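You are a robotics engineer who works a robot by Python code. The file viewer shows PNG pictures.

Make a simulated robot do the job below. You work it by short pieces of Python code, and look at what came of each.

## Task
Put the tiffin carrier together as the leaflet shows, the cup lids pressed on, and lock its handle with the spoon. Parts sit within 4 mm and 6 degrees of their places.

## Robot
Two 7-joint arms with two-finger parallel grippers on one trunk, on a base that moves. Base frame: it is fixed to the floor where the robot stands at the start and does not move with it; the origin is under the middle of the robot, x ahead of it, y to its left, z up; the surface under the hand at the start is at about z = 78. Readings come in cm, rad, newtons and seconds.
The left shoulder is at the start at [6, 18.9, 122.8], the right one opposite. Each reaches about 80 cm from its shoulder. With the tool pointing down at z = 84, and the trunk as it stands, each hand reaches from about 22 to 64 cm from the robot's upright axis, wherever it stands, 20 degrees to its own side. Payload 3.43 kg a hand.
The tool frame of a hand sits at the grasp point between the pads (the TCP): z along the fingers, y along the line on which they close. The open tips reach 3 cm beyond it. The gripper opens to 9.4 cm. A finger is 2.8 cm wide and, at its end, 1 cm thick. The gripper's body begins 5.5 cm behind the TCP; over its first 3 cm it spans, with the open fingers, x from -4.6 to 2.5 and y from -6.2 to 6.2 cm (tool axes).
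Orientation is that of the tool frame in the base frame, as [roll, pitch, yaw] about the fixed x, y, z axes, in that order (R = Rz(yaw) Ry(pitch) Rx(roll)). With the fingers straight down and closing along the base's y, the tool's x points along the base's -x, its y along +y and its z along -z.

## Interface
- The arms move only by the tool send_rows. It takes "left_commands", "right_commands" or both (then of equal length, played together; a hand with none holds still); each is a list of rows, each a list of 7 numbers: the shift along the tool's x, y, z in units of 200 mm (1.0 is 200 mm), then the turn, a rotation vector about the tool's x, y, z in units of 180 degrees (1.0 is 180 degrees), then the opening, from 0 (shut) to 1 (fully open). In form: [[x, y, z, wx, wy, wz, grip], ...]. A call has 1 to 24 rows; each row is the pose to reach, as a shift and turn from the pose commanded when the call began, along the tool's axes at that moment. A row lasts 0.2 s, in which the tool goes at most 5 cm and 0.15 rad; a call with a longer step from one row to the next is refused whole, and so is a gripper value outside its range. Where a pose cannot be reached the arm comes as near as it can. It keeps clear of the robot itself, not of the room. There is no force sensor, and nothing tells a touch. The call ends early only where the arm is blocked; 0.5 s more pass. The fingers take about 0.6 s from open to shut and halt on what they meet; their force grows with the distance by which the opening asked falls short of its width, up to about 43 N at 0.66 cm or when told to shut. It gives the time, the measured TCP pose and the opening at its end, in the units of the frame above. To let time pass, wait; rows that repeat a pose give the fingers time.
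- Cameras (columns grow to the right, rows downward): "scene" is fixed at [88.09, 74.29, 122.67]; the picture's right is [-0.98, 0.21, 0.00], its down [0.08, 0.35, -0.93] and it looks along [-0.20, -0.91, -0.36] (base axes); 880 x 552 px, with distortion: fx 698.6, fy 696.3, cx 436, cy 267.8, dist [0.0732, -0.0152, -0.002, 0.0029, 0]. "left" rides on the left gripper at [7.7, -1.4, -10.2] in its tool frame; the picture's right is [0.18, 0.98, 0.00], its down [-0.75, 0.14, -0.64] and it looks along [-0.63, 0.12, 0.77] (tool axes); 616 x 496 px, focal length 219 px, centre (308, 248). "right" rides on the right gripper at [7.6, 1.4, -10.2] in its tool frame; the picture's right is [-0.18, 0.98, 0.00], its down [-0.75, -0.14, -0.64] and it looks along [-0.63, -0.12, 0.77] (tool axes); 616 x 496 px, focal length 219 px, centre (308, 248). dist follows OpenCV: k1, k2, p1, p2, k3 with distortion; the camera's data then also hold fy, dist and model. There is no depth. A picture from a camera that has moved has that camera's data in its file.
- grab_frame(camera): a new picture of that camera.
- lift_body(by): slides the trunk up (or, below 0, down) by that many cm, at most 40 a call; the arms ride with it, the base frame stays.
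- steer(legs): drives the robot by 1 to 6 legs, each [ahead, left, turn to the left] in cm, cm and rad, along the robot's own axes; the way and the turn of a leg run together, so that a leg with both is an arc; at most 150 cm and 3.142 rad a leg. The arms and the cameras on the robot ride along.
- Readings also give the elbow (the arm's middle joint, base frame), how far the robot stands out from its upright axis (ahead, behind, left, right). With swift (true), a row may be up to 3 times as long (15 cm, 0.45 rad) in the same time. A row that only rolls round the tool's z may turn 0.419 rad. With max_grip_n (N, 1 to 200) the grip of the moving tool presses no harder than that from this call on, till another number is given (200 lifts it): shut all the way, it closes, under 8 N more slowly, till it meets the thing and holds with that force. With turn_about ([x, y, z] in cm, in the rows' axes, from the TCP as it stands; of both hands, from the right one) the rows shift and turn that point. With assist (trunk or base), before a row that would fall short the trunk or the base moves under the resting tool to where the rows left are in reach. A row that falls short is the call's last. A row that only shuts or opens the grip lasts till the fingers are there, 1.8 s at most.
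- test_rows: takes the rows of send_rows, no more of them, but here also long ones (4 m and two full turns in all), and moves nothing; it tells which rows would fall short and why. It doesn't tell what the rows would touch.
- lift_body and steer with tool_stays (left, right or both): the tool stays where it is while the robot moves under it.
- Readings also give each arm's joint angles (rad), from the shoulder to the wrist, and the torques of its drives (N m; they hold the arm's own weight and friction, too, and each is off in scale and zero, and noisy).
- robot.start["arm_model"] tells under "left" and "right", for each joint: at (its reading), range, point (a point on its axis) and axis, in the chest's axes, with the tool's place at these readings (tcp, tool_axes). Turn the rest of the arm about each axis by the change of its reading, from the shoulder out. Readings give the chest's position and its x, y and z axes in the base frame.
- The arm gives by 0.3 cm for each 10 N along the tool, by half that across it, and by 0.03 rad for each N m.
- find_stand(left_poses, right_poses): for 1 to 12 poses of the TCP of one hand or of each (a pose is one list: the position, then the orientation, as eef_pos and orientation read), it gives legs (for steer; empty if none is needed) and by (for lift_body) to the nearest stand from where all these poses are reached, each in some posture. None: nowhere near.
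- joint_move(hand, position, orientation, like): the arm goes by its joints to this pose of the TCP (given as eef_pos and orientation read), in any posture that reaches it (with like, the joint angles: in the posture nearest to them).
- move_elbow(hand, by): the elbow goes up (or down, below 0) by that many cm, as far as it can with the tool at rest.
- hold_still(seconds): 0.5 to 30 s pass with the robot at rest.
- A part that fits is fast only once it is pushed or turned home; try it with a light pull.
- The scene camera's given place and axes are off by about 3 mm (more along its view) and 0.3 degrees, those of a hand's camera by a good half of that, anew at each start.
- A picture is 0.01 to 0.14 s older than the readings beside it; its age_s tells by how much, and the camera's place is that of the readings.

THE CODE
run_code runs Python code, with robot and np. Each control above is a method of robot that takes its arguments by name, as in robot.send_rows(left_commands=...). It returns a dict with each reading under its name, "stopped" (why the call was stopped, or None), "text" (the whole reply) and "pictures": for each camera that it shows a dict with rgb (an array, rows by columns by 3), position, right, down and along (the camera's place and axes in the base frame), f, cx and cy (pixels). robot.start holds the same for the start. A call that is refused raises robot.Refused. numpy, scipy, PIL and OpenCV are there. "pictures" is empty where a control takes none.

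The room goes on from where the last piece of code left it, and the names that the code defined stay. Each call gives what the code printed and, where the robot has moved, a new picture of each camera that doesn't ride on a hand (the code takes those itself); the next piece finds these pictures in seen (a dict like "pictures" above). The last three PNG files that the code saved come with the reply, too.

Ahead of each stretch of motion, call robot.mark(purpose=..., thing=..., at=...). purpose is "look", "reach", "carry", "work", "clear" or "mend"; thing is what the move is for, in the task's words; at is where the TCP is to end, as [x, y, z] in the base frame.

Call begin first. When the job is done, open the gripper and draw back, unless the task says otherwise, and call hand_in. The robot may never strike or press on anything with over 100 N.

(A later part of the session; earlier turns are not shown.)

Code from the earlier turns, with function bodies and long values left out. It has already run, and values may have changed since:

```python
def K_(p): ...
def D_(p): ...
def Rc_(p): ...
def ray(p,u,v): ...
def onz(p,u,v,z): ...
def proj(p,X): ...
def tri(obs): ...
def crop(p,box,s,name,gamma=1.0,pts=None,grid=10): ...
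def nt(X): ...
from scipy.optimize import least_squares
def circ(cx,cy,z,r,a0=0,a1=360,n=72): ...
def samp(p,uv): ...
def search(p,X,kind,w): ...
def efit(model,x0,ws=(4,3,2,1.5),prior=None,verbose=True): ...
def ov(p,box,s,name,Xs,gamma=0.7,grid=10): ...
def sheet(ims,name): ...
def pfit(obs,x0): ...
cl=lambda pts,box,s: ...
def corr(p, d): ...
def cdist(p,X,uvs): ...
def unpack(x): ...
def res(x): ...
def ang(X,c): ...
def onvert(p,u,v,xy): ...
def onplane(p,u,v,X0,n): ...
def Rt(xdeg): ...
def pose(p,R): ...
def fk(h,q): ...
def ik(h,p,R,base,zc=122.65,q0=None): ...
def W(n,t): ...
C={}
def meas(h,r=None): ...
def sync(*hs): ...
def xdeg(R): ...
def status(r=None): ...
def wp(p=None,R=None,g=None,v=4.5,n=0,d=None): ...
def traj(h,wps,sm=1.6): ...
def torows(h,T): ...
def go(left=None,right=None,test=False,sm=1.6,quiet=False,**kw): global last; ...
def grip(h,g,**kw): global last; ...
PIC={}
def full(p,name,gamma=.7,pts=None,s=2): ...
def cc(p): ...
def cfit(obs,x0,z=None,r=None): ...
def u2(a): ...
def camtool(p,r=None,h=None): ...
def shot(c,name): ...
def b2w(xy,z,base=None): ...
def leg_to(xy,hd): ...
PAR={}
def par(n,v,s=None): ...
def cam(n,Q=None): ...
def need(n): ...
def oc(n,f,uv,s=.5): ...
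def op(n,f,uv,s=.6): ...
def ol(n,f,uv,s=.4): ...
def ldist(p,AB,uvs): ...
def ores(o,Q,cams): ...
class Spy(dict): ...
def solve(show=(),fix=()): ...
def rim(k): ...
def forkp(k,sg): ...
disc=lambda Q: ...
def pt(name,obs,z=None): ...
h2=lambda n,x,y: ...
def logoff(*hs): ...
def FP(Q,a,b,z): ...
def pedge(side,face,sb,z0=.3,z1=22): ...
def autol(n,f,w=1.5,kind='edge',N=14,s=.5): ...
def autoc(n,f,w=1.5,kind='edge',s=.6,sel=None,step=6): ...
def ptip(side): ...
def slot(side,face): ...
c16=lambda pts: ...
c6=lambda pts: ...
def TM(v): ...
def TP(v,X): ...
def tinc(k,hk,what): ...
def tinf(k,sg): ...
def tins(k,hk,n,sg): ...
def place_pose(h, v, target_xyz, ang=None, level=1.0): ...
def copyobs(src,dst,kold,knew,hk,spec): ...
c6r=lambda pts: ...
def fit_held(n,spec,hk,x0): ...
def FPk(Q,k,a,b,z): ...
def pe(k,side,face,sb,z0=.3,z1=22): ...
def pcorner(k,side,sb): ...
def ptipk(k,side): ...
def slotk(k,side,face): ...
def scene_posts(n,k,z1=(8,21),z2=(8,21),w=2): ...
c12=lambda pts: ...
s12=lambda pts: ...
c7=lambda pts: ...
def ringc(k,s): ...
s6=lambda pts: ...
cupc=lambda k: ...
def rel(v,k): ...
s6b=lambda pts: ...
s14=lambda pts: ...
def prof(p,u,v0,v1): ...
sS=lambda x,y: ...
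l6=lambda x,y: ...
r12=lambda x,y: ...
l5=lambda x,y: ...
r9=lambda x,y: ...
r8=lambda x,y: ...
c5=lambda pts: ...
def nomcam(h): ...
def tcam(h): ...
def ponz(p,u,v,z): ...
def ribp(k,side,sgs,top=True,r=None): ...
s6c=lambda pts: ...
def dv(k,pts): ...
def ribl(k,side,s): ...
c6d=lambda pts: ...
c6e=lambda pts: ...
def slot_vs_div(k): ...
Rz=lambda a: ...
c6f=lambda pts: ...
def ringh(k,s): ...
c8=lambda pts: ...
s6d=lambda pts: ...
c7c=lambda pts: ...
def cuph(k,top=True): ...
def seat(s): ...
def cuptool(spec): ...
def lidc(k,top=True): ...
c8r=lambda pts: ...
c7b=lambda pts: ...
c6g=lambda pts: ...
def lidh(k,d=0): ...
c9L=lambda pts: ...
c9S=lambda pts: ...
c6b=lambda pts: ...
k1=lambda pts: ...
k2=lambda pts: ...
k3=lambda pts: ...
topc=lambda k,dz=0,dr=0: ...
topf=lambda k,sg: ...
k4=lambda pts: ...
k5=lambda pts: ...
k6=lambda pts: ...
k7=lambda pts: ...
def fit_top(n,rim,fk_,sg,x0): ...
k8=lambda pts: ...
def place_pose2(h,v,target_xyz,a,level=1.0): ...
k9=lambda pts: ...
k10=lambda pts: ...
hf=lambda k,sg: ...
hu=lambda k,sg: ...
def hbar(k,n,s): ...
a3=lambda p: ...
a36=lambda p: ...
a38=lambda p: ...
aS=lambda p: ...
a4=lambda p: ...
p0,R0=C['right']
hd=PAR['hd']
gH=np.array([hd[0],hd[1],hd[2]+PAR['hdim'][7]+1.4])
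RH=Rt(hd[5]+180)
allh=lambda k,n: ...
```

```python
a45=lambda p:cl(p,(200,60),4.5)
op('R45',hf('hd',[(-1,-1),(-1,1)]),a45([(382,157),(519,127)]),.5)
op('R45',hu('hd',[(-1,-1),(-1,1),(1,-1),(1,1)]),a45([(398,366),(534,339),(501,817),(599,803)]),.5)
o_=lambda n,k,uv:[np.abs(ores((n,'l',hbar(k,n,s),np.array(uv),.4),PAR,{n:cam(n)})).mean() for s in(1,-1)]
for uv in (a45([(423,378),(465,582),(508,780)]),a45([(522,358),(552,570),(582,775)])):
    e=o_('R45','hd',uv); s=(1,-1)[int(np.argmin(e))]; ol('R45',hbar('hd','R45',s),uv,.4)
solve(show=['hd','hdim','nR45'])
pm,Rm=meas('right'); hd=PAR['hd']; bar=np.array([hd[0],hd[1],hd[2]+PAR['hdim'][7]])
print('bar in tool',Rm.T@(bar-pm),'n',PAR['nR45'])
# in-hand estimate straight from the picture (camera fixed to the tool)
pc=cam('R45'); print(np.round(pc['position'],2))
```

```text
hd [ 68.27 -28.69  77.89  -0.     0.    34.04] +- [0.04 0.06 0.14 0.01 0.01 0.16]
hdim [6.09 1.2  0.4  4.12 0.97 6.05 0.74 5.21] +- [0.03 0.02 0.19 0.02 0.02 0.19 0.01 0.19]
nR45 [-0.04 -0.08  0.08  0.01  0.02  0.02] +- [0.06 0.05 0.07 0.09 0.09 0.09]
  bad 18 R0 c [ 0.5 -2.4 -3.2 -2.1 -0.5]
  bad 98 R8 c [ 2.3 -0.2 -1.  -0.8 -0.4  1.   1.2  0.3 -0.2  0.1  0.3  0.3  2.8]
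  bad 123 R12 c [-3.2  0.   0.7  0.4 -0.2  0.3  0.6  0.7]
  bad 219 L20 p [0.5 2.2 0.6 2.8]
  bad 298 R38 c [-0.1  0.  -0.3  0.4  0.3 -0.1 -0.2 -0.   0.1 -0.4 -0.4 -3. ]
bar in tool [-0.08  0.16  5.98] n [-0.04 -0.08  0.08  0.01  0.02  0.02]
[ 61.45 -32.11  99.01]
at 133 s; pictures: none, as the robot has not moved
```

```python
p0,R0=C['right']; gc=p0+R0[:,1]*0.11+R0[:,0]*(-0.05); gc[2]=84.45
robot.mark(purpose='reach',thing='handle',at=[float(x) for x in gc])
go(right=[wp(gc+[0,0,2],R0,g=2.8,v=2),wp(gc,R0,g=2.4,v=1.4)],sm=0.8)
grip('right',0,max_grip_n=30)
shot('right','R46')
robot.mark(purpose='carry',thing='handle',at=[70.0,0.0,105.0])
go(right=[wp(gc+[0,0,1.5],R0,v=1.3),wp(gc+[0,0.5,9],R0,v=3.5)],sm=0.8)
shot('right','R47');shot('scene','S47')
sheet([crop(PIC[n],(230,70,390,300),4,'x.png',gamma=.7,grid=20) for n in('R46','R47')],'a.png')
crop(PIC['S47'],(360,160,470,270),9,'c.png',gamma=0.6)
```

```text
t 134.6 stopped None base [36.64, 22.8, -0.803] chest z 120.98
  left [ 88.93   5.81 106.02] x@85.1 z [-0.  0. -1.] gap 4.54 meas-cmd [-0.07 -0.19  0.02] [0.12 0.08 0.08] q [0.185, 0.394, 0.517, 1.412, -0.002, 0.817, -1.031]
  right [ 68.39 -28.69  84.39] x@214.1 z [-0.01 -0.   -1.  ] gap 2.36 meas-cmd [ 0.03 -0.09 -0.06] [-0.04  0.32 -0.03] q [-0.131, 1.363, 0.176, 0.799, -0.002, 0.805, -1.271]
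right gap 1.47 None
t 137.3 stopped None base [36.64, 22.8, -0.803] chest z 120.98
  left [ 88.99   5.83 105.91] x@85.1 z [-0.  0. -1.] gap 4.54 meas-cmd [-0.01 -0.17 -0.09] [0.12 0.08 0.08] q [0.185, 0.396, 0.517, 1.412, -0.002, 0.817, -1.031]
  right [ 68.25 -28.17  93.49] x@214.1 z [ 0. -0. -1.] gap 1.47 meas-cmd [-0.11 -0.07  0.04] [-0.03 -0.02  0.03] q [-0.136, 1.082, 0.216, 0.995, 0.002, 0.846, -1.267]
at 137 s; pictures: scene, x.png, a.png, c.png
```

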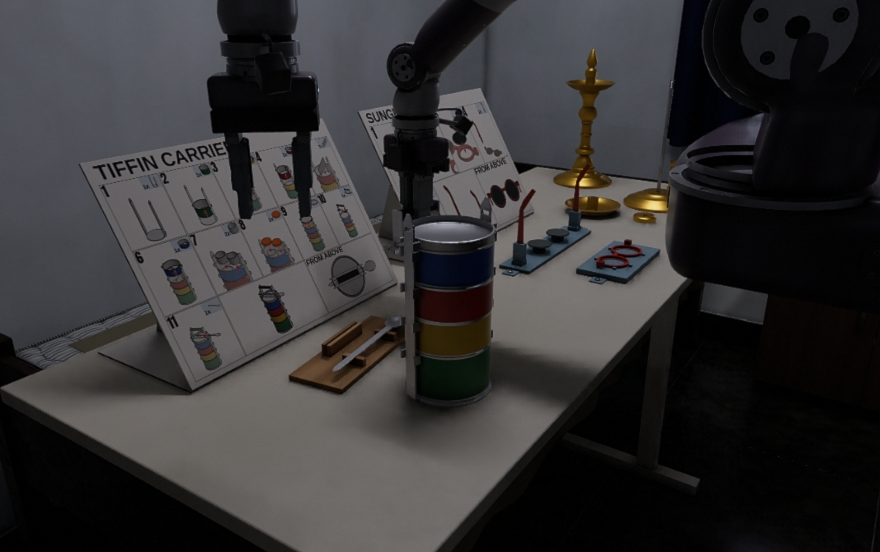

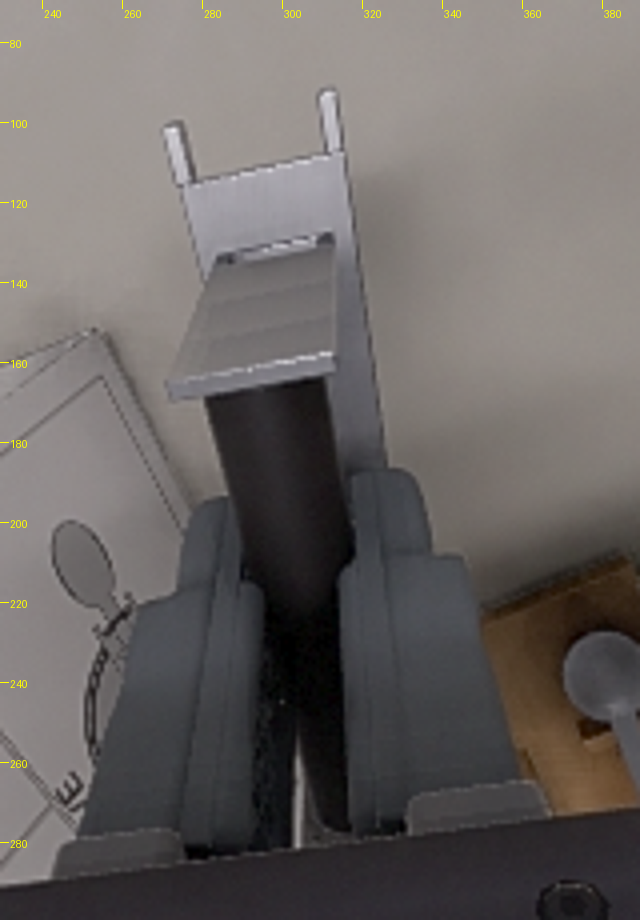

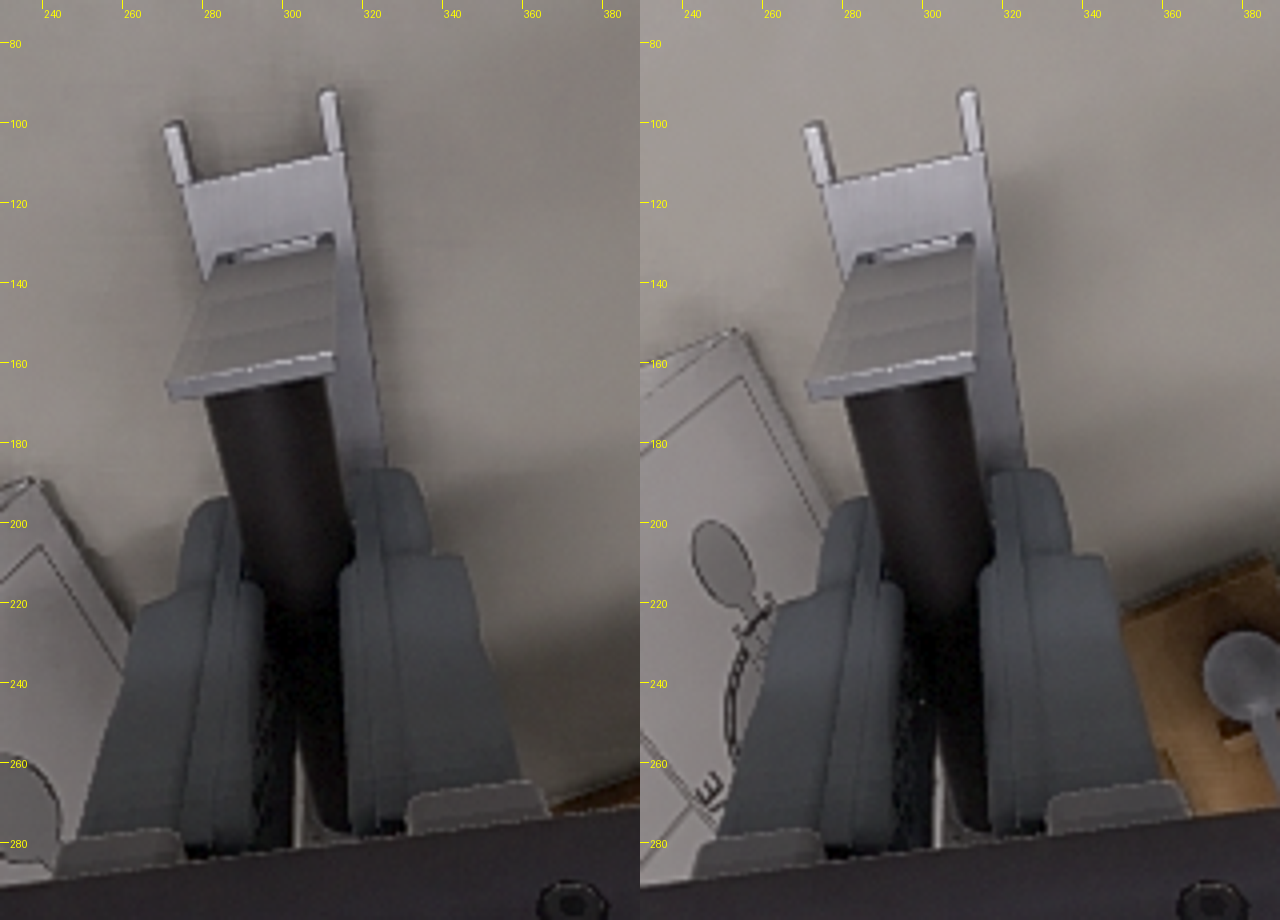

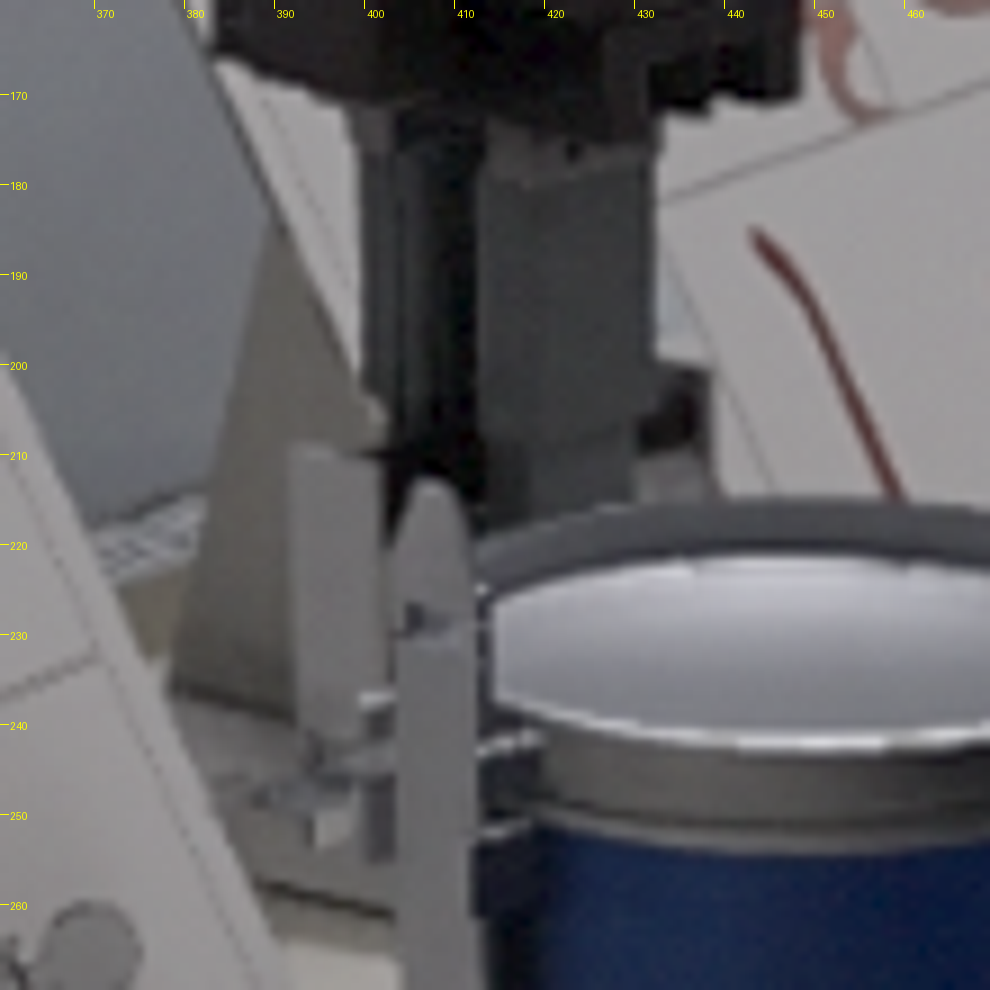

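```python
a47=lambda p:cl(p,(230,70),4)
hk_f=a47([(173,124),(328,91)]); hk_u=a47([(169,391),(335,362)]); hk_l=a47([(205,400),(240,545)]); hk_r=a47([(326,380),(352,520)])
def side_of(n,k,uv,Q=None):
    Q=Q or PAR; e=[np.abs(ores((n,'l',hbar(k,n,s),np.array(uv),.4),Q,{n:cam(n)})).mean() for s in(1,-1)]; return (1,-1)[int(np.argmin(e))]
pm,Rm=meas('right'); x0=np.array([pm[0],pm[1],pm[2]-6.55,0,0,34.1]); p=cam('R47'); Q=dict(PAR); Q['v']=x0
sl,sr=side_of('R47','v',hk_l,Q),side_of('R47','v',hk_r,Q)
def res(v):
    Q['v']=v
    return np.r_[(proj(p,hf('v',[(-1,-1),(-1,1)])(Q))-hk_f).ravel()/.5,(proj(p,hu('v',[(-1,-1),(-1,1)])(Q))-hk_u).ravel()/.5,ores(('R47','l',hbar('v','R47',sl),np.array(hk_l),.5),Q,{'R47':p}),ores(('R47','l',hbar('v','R47',sr),np.array(hk_r),.5),Q,{'R47':p}),v[3:5]/1.]
r=least_squares(res,x0); v47=r.x; print(v47.round(2),abs(r.fun).max().round(1),'in tool',Rm.T@(v47[:3]-pm))
F=PAR['F2']
pT,RT=place_pose2('right',v47,[F[0],F[1],101.7],F[2]); pT+=np.array([.1,.05,0]); print(pT,xdeg(RT),RT[:,2])
path=[wp([68.3,-21,104],Rt(211)),wp([69,-11,109.6],RT),wp(pT+[0,0,1.3],RT,v=3),wp(pT,RT,v=1)]
go(right=path,test=True)
```

```text
[ 68.12 -28.18  87.49   0.95   0.59  33.9 ] 1.7 in tool [0.12 0.07 6.  ]
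[ 70.37   0.24 107.66] 204.5378888312867 [ 0.01 -0.02 -1.  ]
12 rows: every row is in reach
at 137 s; pictures: scene
```

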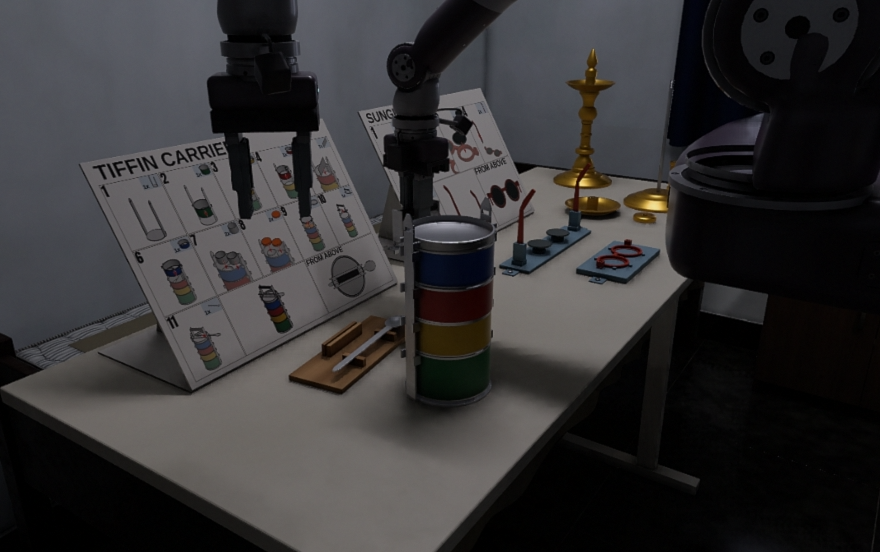

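```python
r=least_squares(lambda v:np.r_[res(v),(v[2]-(pm[2]-6.5))/.05],x0); v47=r.x; print(v47.round(2),abs(r.fun).max().round(1),'in tool',Rm.T@(v47[:3]-pm))
pT,RT=place_pose2('right',v47,[F[0],F[1],101.7],F[2],level=.5); pT+=np.array([.1,.05,0]); print(pT,xdeg(RT),RT[:,2])
robot.mark(purpose='carry',thing='handle',at=[float(pT[0]),float(pT[1]),105.0])
go(right=[wp([68.3,-21,104],Rt(211)),wp([69,-11,109.8],RT),wp(pT+[0,0,1.2],RT,v=3),wp(pT,RT,v=1)])
shot('right','R48');shot('left','L48');shot('scene','S48')
crop(PIC['R48'],(230,60,400,260),5,'a.png',gamma=.7,grid=20)
crop(PIC['L48'],(0,150,200,350),5,'b.png',gamma=0.8)
crop(PIC['S48'],(385,130,515,260),8,'c.png',gamma=0.6)
```

```text
[ 68.15 -28.2   87.05   0.53   1.47  33.79] 2.7 in tool [0.1  0.03 6.44]
[ 70.31   0.21 108.1 ] 204.65238126445203 [ 0.01 -0.01 -1.  ]
t 140.1 stopped None base [36.64, 22.8, -0.803] chest z 120.93
  left [ 88.97   5.9  106.03] x@85.1 z [-0.  0. -1.] gap 4.54 meas-cmd [-0.03 -0.1   0.03] [0.12 0.08 0.08] q [0.183, 0.398, 0.517, 1.408, -0.002, 0.819, -1.03]
  right [ 70.28   0.36 108.02] x@204.9 z [ 0.01 -0.01 -1.  ] gap 1.47 meas-cmd [-0.03  0.15 -0.08] [-0.02  0.01  0.25] q [-0.707, 0.464, 0.323, 1.506, -0.01, 0.833, -0.527]
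at 140 s; pictures: scene, a.png, b.png, c.png
```

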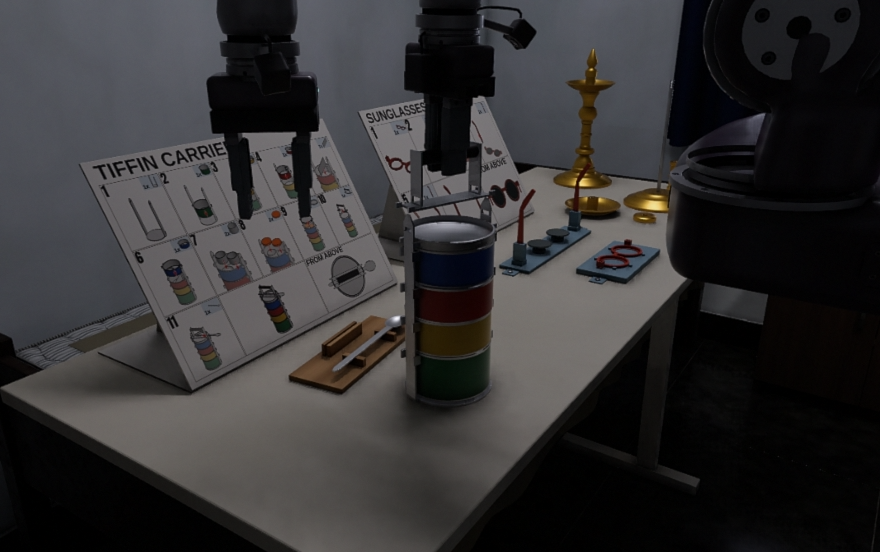

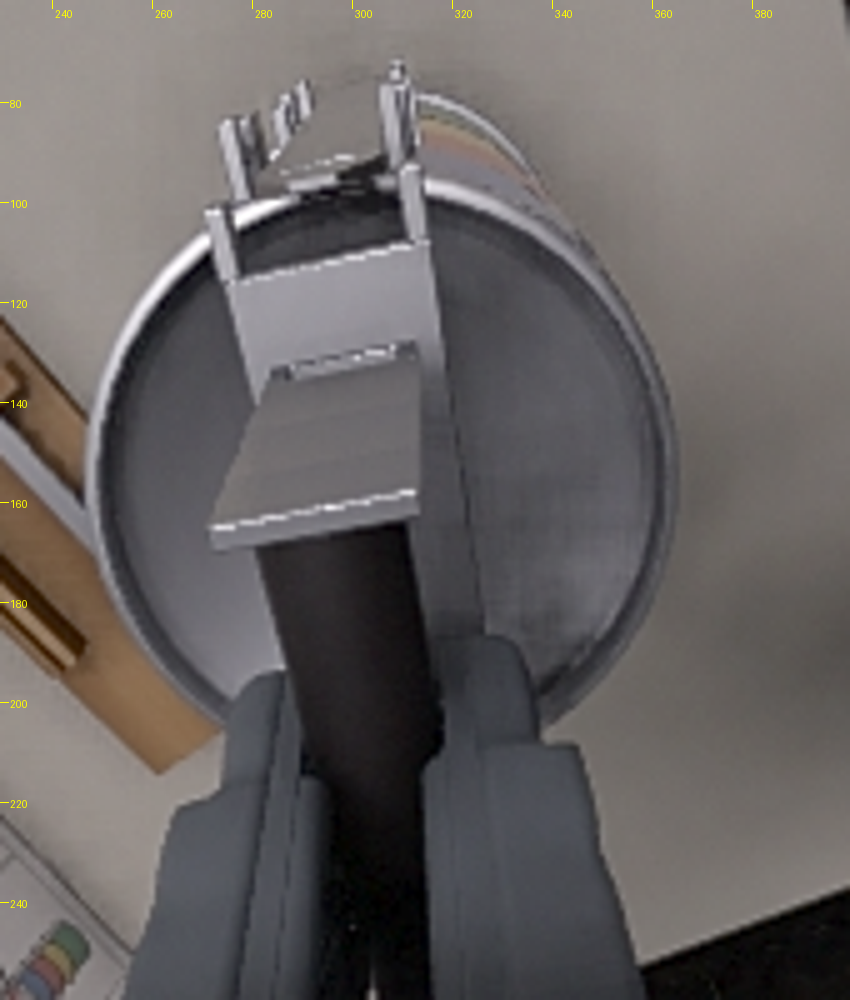

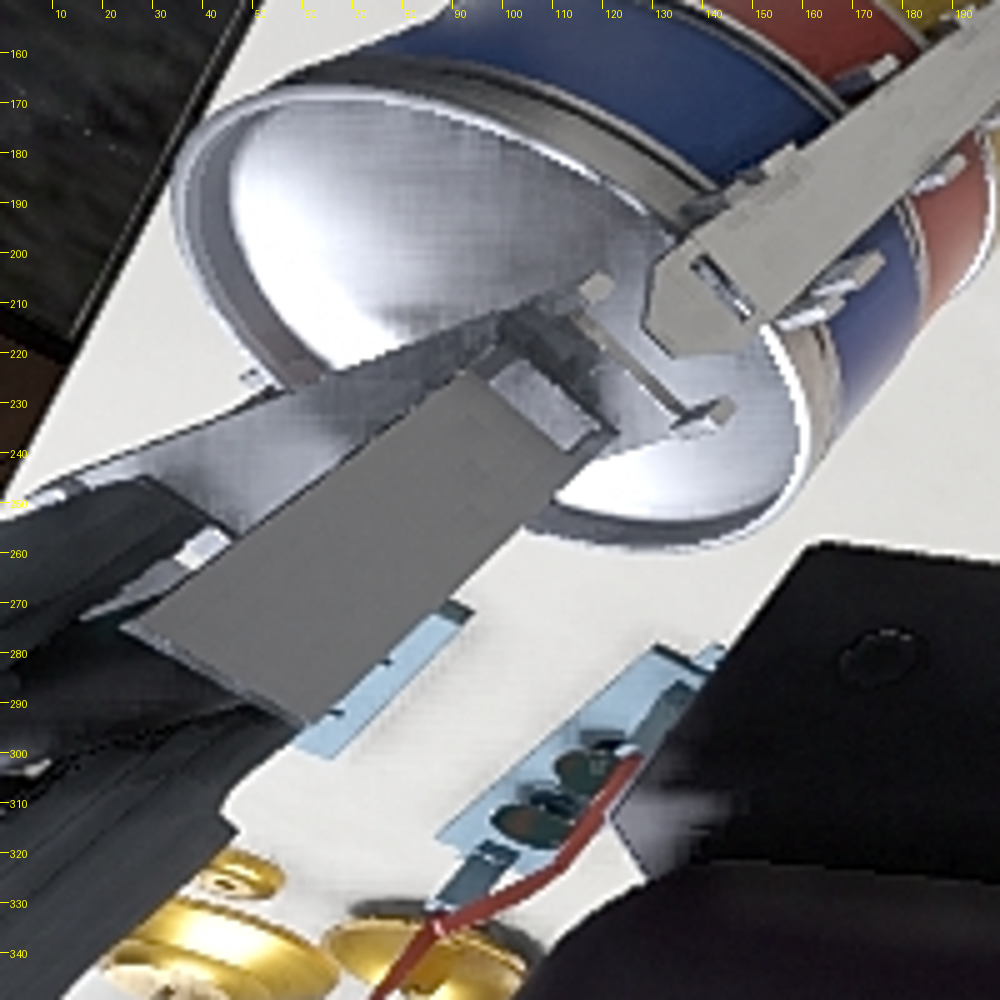

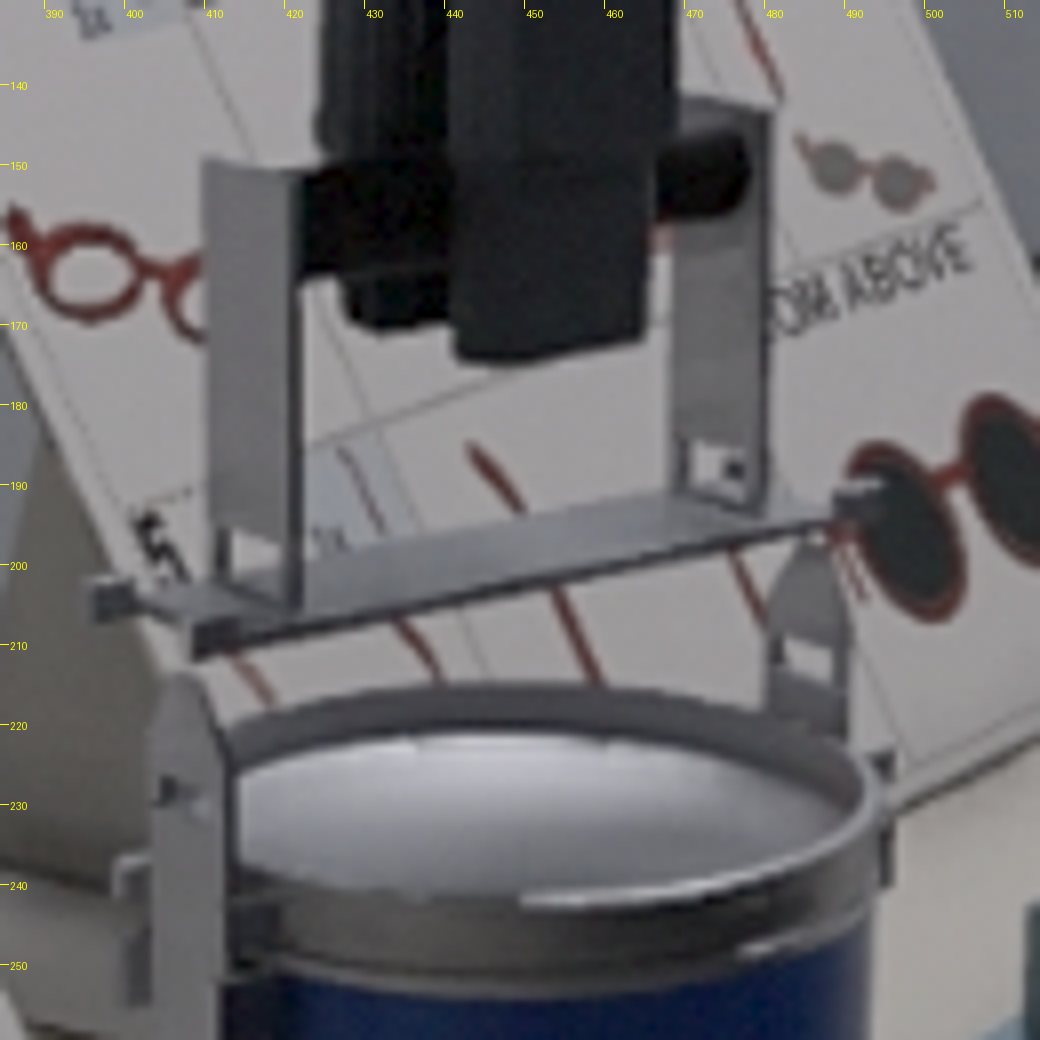

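```python
crop(PIC['L48'],(80,185,170,255),12,'a.png',gamma=0.9,grid=5)
crop(PIC['R48'],(262,65,332,145),12,'b.png',gamma=0.7,grid=5)
sheet([crop(PIC['S48'],(390,185,430,260),14,'x.png',gamma=0.6,grid=5),crop(PIC['S48'],(462,175,502,250),14,'x.png',gamma=0.6,grid=5)],'c.png')
import os; os.remove('x.png')
```

```text
at 140 s; pictures: a.png, b.png, c.png
```

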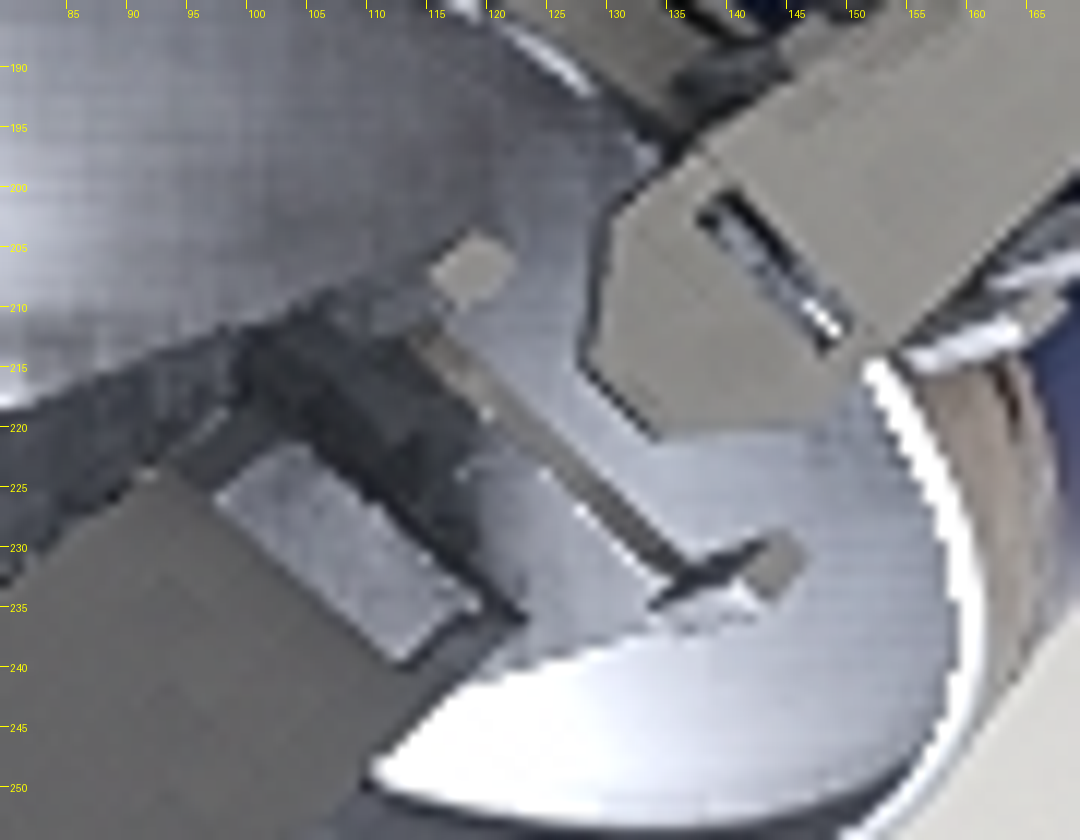

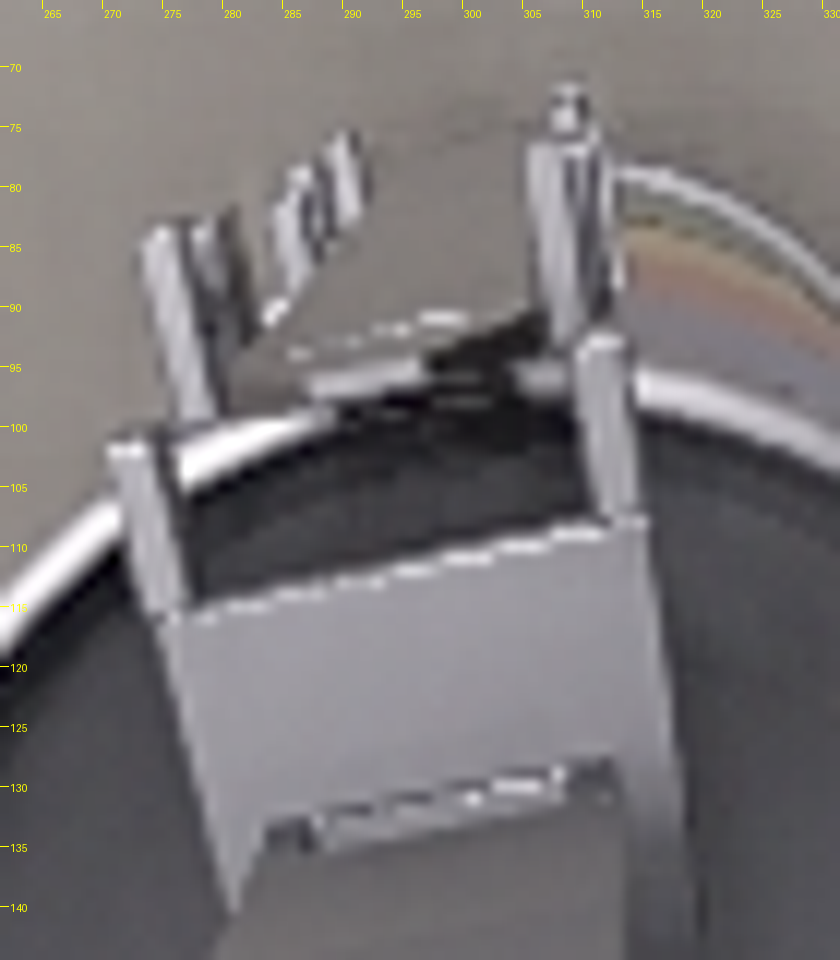

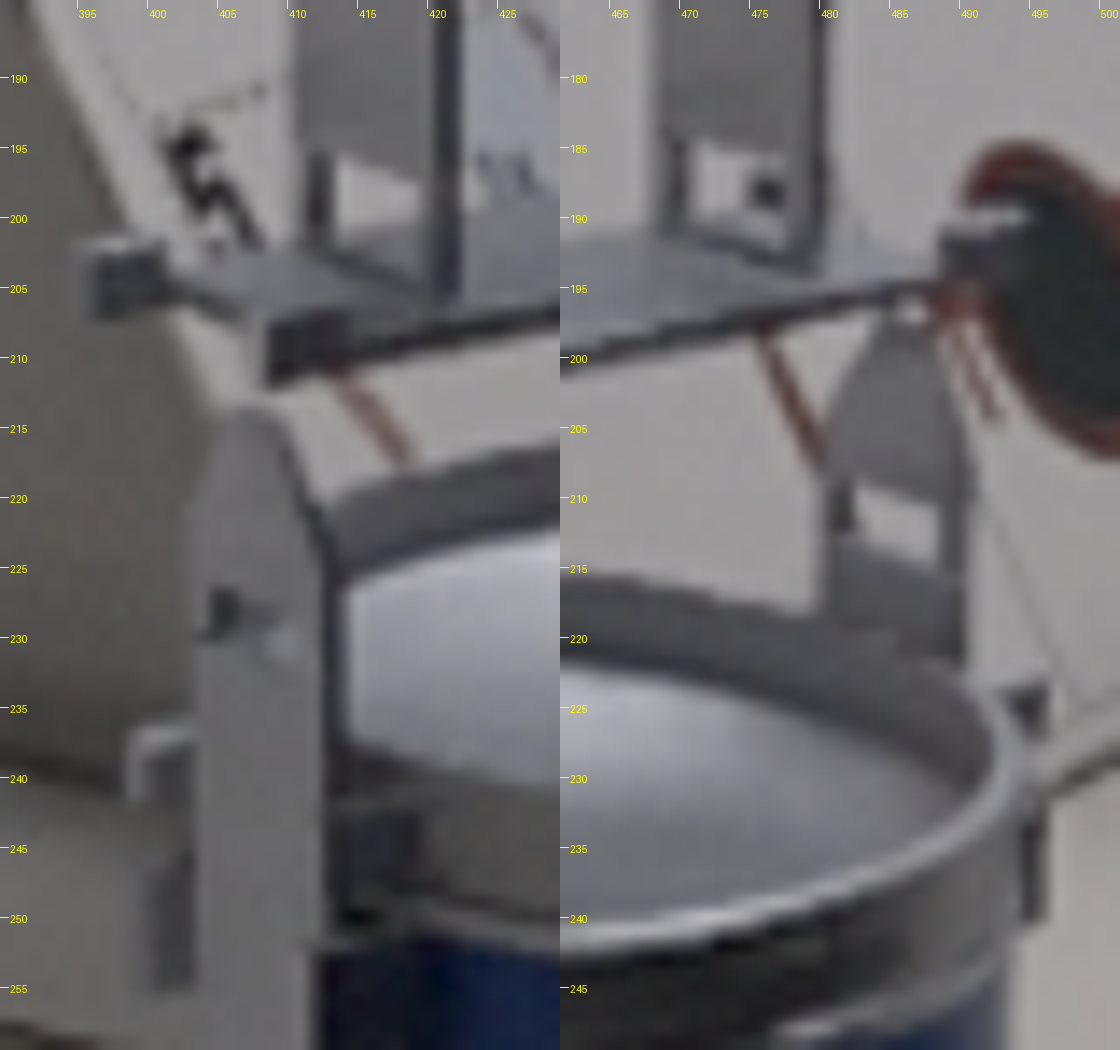

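```python
bL=lambda p:cl(p,(80,185),12); bR=lambda p:cl(p,(262,65),12); bS1=lambda p:cl(p,(390,185),14); bS2=lambda p:cl(p,(462,175),14); bS=lambda p:cl(p,(385,130),8); bL5=lambda p:cl(p,(0,150),5); bR5=lambda p:cl(p,(230,60),5)
par('h48',[70.1,0.1,101.7,0,0,24.3]); par('F4',PAR['F2'].copy()); par('hwin',[.7,1.0,.25],[.3,.5,.3]); par('tF',[69.9,-.1,98.35,0,0,204.3])
hw=lambda k,side,face,cs:(lambda Q:TP(Q[k],[[side*(Q['hdim'][3]+face*.12),b*Q['hwin'][0],Q['hwin'][1 if c>0 else 2]] for b,c in cs]))
sub=lambda f,idx:(lambda Q:np.array(f(Q))[idx])
op('L48',hf('h48',[(1,1),(1,-1)]),bL([(442,285),(750,592)]),.5)
op('L48',hu('h48',[(1,1),(1,-1)]),bL5([(121,628),(312,722)]),.8)
op('L48',hw('h48',1,1,[(1,1),(-1,1),(-1,-1)]),bL([(208,503),(402,672),(492,605)]),.6)
op('L48',slotk('F4',1,1),bL([(826,355),(697,217),(730,187),(856,330)]),.5)
op('L48',sub(pcorner('F4',1,1),[0]),bL([(587,366)]),.5); op('L48',sub(pcorner('F4',1,-1),[0]),bL([(660,434)]),.5)
oc('L48',topc('tF'),bL5([(178,200),(215,125),(300,92),(400,98),(500,130),(600,182),(785,365),(803,440),(775,512),(680,548),(580,542),(205,300)]),.6)
op('R48',hf('h48',[(-1,-1),(-1,1)]),bR([(128,444),(601,335)]),.5)
op('R48',hu('h48',[(-1,-1),(-1,1)]),bR5([(211,540),(419,501)]),.6)
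for uv in (bR5([(257,550),(300,730)]),bR5([(408,525),(440,700)])): ol('R48',hbar('h48','R48',side_of('R48','h48',uv)),uv,.5)
op('R48',ptipk('F4',-1),bR([(367,377)]),.5)
op('R48',topf('tF',[(1,1),(1,-1)]),bR([(160,230),(545,142)]),.6)
oc('R48',topc('tF'),bR5([(93,480),(110,365),(165,275),(250,212),(450,193),(540,232),(620,310),(668,420),(665,540),(620,650),(560,715),(115,610),(190,705)]),.6)
op('S48',hf('h48',[(1,-1),(1,1)]),bS1([(85,245),(257,322)]),.6); op('S48',hf('h48',[(-1,1)]),bS2([(462,205)]),.6)
op('S48',hu('h48',[(1,-1),(1,1),(-1,-1),(-1,1)]),bS([(206,157),(296,176),(672,93),(768,112)]),.6)
op('S48',hw('h48',1,1,[(-1,1),(1,1),(-1,-1)]),bS1([(307,145),(422,182),(307,238)]),.5)
op('S48',hw('h48',-1,-1,[(-1,1),(1,1),(1,-1),(-1,-1)]),bS2([(105,135),(225,160),(225,252),(105,225)]),.5)
op('S48',sub(slotk('F4',1,1),[0,3]),bS1([(208,585),(208,638)]),.5); op('S48',ptipk('F4',1),bS1([(243,408)]),.5)
op('S48',slotk('F4',-1,0),bS2([(272,475),(380,505),(380,568),(272,530)]),.4); op('S48',ptipk('F4',-1),bS2([(345,318)]),.5)
oc('S48',topc('tF'),bS([(300,706),(420,689),(540,686),(680,700),(800,735),(872,795),(820,858),(690,892),(560,902),(400,897),(290,880)]),.5)
c6s=lambda p:cl(p,(20,130),5)
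oc('L45',topc('tF'),c6s([(80,290),(115,222),(200,190),(300,198),(400,230),(500,282),(685,465),(704,540),(675,612),(580,648),(480,642),(105,400)]),.6)
solve(show=['h48','F4','F2','tF','hdim','hwin','post','zt'])
print('handle',rel(PAR['h48'],'F4')); print('lid',rel(PAR['tF'],'F4'))
```

```text
h48 [ 70.41   0.33 101.82   0.52   0.01  24.76] +- [0.03 0.06 0.14 0.25 0.18 0.2 ]
F4 [70.05  0.04 24.44] +- [0.03 0.05 0.21]
F2 [70.06  0.04 24.37] +- [0.03 0.03 0.13]
tF [ 69.93  -0.16  98.27   0.01  -0.18 204.43] +- [0.04 0.06 0.12 0.22 0.31 0.35]
hdim [6.11 1.21 0.37 4.13 0.98 6.01 0.75 5.17] +- [0.02 0.01 0.15 0.01 0.01 0.15 0.01 0.15]
hwin [0.73 1.05 0.28] +- [0.02 0.15 0.15]
post [ 5.5   0.23  0.87 23.19 22.09  0.43 21.41  0.61  0.25] +- [0.01 0.01 0.01 0.04 0.05 0.03 0.04 0.01 0.01]
zt [77.88] +- [0.12]
  bad 18 R0 c [ 0.5 -2.4 -3.2 -2.1 -0.5]
  bad 98 R8 c [ 2.2 -0.2 -1.1 -0.8 -0.4  1.   1.2  0.3 -0.2  0.1  0.3  0.3  2.7]
  bad 123 R12 c [-3.2  0.   0.7  0.4 -0.2  0.3  0.6  0.8]
  bad 219 L20 p [1.5 2.4 1.6 3.1]
  bad 298 R38 c [-0.1  0.  -0.3  0.4  0.3 -0.1 -0.2 -0.   0.1 -0.4 -0.4 -3. ]
  bad 340 L48 p [1.5 1.8]
handle along 0.45 across 0.11 z 101.82 tilt 0.5 0.0 ang 0.3
lid along -0.19 across -0.14 z 98.27 tilt 0.0 -0.2 ang -0.0
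at 140 s; pictures: none, as the robot has not moved
```

```python
F=PAR['F4']; v=PAR['h48']
p1,R1=place_pose2('right',v,[F[0],F[1],101.75],F[2],level=.7)
p2,_=place_pose2('right',v,[F[0],F[1],101.25],F[2],level=.7)
print(p1,p2,C['right'][0],xdeg(R1),R1[:,2])
robot.mark(purpose='carry',thing='handle',at=[float(p2[0]),float(p2[1]),104.6])
go(right=[wp(p1,R1,v=.4),wp(p2,R1,v=.5)],sm=0.5)
shot('right','R49');shot('left','L49');shot('scene','S49')
crop(PIC['L49'],(80,175,170,245),12,'a.png',gamma=0.9,grid=5)
crop(PIC['R49'],(262,65,332,145),12,'b.png',gamma=0.7,grid=5)
sheet([crop(PIC['S49'],(390,185,430,260),14,'x.png',gamma=0.6,grid=5),crop(PIC['S49'],(462,175,502,250),14,'x.png',gamma=0.6,grid=5)],'c.png'); os.remove('x.png')
```

```text
[ 69.95  -0.03 108.03] [ 69.95  -0.03 107.53] [ 70.31   0.21 108.1 ] 204.33779564757376 [ 0.01 -0.02 -1.  ]
t 140.9 stopped None base [36.64, 22.8, -0.803] chest z 120.93
  left [ 88.97   5.92 106.03] x@85.1 z [-0.  0. -1.] gap 4.54 meas-cmd [-0.03 -0.08  0.03] [0.12 0.08 0.08] q [0.185, 0.398, 0.517, 1.408, -0.002, 0.819, -1.031]
  right [ 69.92   0.03 107.65] x@204.5 z [ 0.01 -0.02 -1.  ] gap 1.47 meas-cmd [-0.03  0.06  0.12] [-0.11  0.19  0.16] q [-0.705, 0.463, 0.332, 1.517, -0.023, 0.819, -0.513]
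at 141 s; pictures: scene, a.png, b.png, c.png
```

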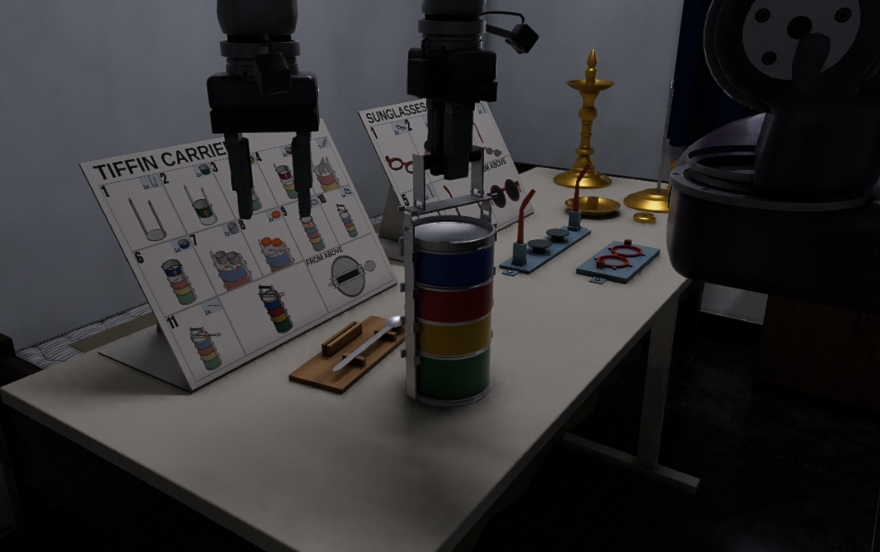

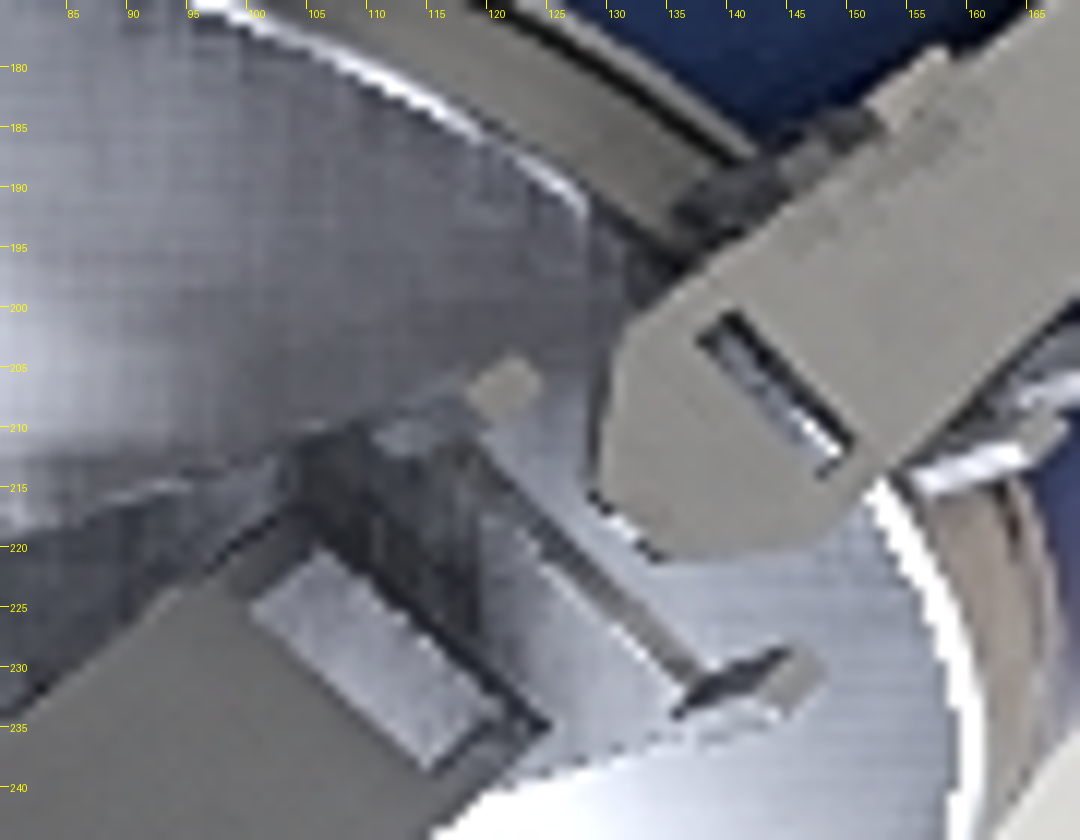

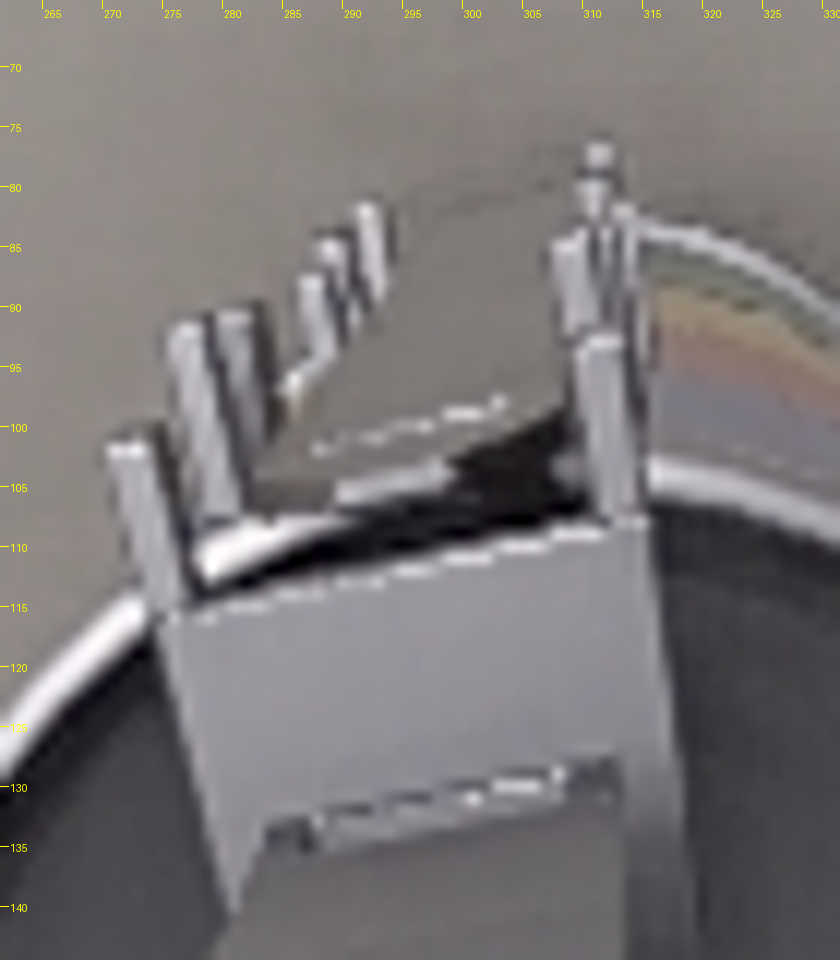

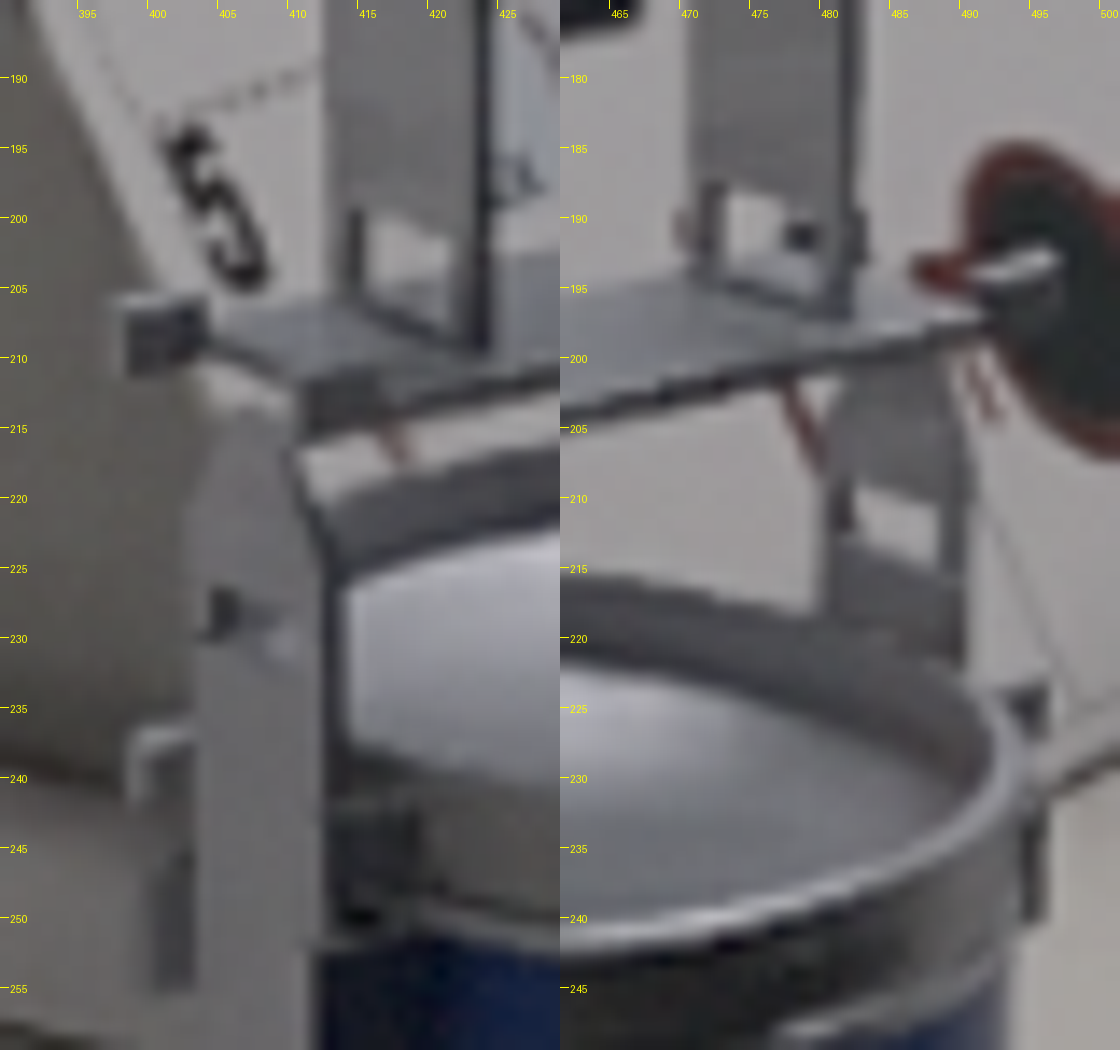

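```python
bL2=lambda p:cl(p,(80,175),12)
par('h49',[70.05,0.04,101.4,0,0,24.4])
op('L49',hf('h49',[(1,1),(1,-1)]),bL2([(479,406),(768,700)]),.5)
op('L49',hw('h49',1,1,[(1,1),(-1,1),(-1,-1)]),bL2([(242,612),(428,778),(517,715)]),.6)
op('L49',slotk('F4',1,1),bL2([(828,478),(698,340),(731,310),(858,452)]),.5)
op('L49',sub(pcorner('F4',1,1),[0]),bL2([(595,492)]),.5); op('L49',sub(pcorner('F4',1,-1),[0]),bL2([(665,557)]),.5)
op('R49',hf('h49',[(-1,-1),(-1,1)]),bR([(128,444),(601,335)]),.5)
op('R49',ptipk('F4',-1),bR([(395,482)]),.5); op('R49',topf('tF',[(1,1),(1,-1)]),bR([(187,325),(568,240)]),.6)
op('S49',hf('h49',[(1,-1),(1,1)]),bS1([(118,300),(290,380)]),.6); op('S49',hf('h49',[(-1,1)]),bS2([(495,255)]),.6)
op('S49',hw('h49',1,1,[(-1,1),(1,1),(-1,-1)]),bS1([(346,205),(457,240),(346,295)]),.5)
op('S49',hw('h49',-1,-1,[(-1,1),(1,1),(1,-1),(-1,-1)]),bS2([(140,180),(262,205),(262,300),(140,270)]),.5)
solve(show=['h49','F4'])
print('handle',rel(PAR['h49'],'F4'))
v=PAR['h49']; F=PAR['F4']; d=np.array(v[:2])-F[:2]
if np.linalg.norm(d)<0.2:
    p0,R0=C['right']; q=p0.copy(); q[:2]-=0.7*d; dz=v[2]-98.3
    robot.mark(purpose='carry',thing='handle',at=[float(q[0]),float(q[1]),float(q[2]-dz)])
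    go(right=[wp(q-[0,0,1.2],R0,v=.6),wp(q-[0,0,dz-.5],R0,v=.9),wp(q-[0,0,dz+.1],R0,v=.4)],sm=0.5)
    shot('right','R50');shot('left','L50');shot('scene','S50')
    crop(PIC['L50'],(20,140,200,300),6,'a.png',gamma=0.9,grid=10)
    crop(PIC['R50'],(230,60,400,260),5,'b.png',gamma=0.7,grid=10)
    crop(PIC['S50'],(385,150,515,270),8,'c.png',gamma=0.6)
```

```text
h49 [ 70.05   0.04 101.32  -0.38   0.37  24.31] +- [0.03 0.05 0.14 0.94 0.45 0.24]
F4 [70.04  0.05 24.47] +- [0.03 0.05 0.19]
  bad 18 R0 c [ 0.5 -2.4 -3.2 -2.1 -0.5]
  bad 85 S8 l [ 0.  -0.2 -0.2  1.1 -0.4 -0.5 -0.  -0.3 -0.2 -1.8]
  bad 98 R8 c [ 2.2 -0.3 -1.1 -0.9 -0.4  1.   1.2  0.3 -0.1  0.1  0.3  0.3  2.7]
  bad 123 R12 c [-3.2  0.   0.7  0.4 -0.2  0.3  0.6  0.8]
  bad 219 L20 p [2.5 2.6 2.6 3.3]
  bad 298 R38 c [-0.1  0.  -0.3  0.4  0.3 -0.1 -0.2 -0.   0.1 -0.4 -0.4 -3. ]
handle along 0.01 across -0.02 z 101.32 tilt -0.4 0.4 ang -0.2
t 142.4 stopped None base [36.64, 22.8, -0.803] chest z 120.98
  left [ 89.     5.87 106.  ] x@85.1 z [-0.  0. -1.] gap 4.54 meas-cmd [ 0.   -0.13  0.  ] [0.12 0.08 0.08] q [0.183, 0.4, 0.517, 1.408, -0.002, 0.819, -1.031]
  right [ 69.88   0.1  104.8 ] x@204.4 z [ 0.01 -0.02 -1.  ] gap 1.47 meas-cmd [-0.06  0.12  0.39] [-0.3  -0.09  0.05] q [-0.705, 0.499, 0.367, 1.518, -0.028, 0.742, -0.508]
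at 142 s; pictures: scene, a.png, b.png, c.png
```

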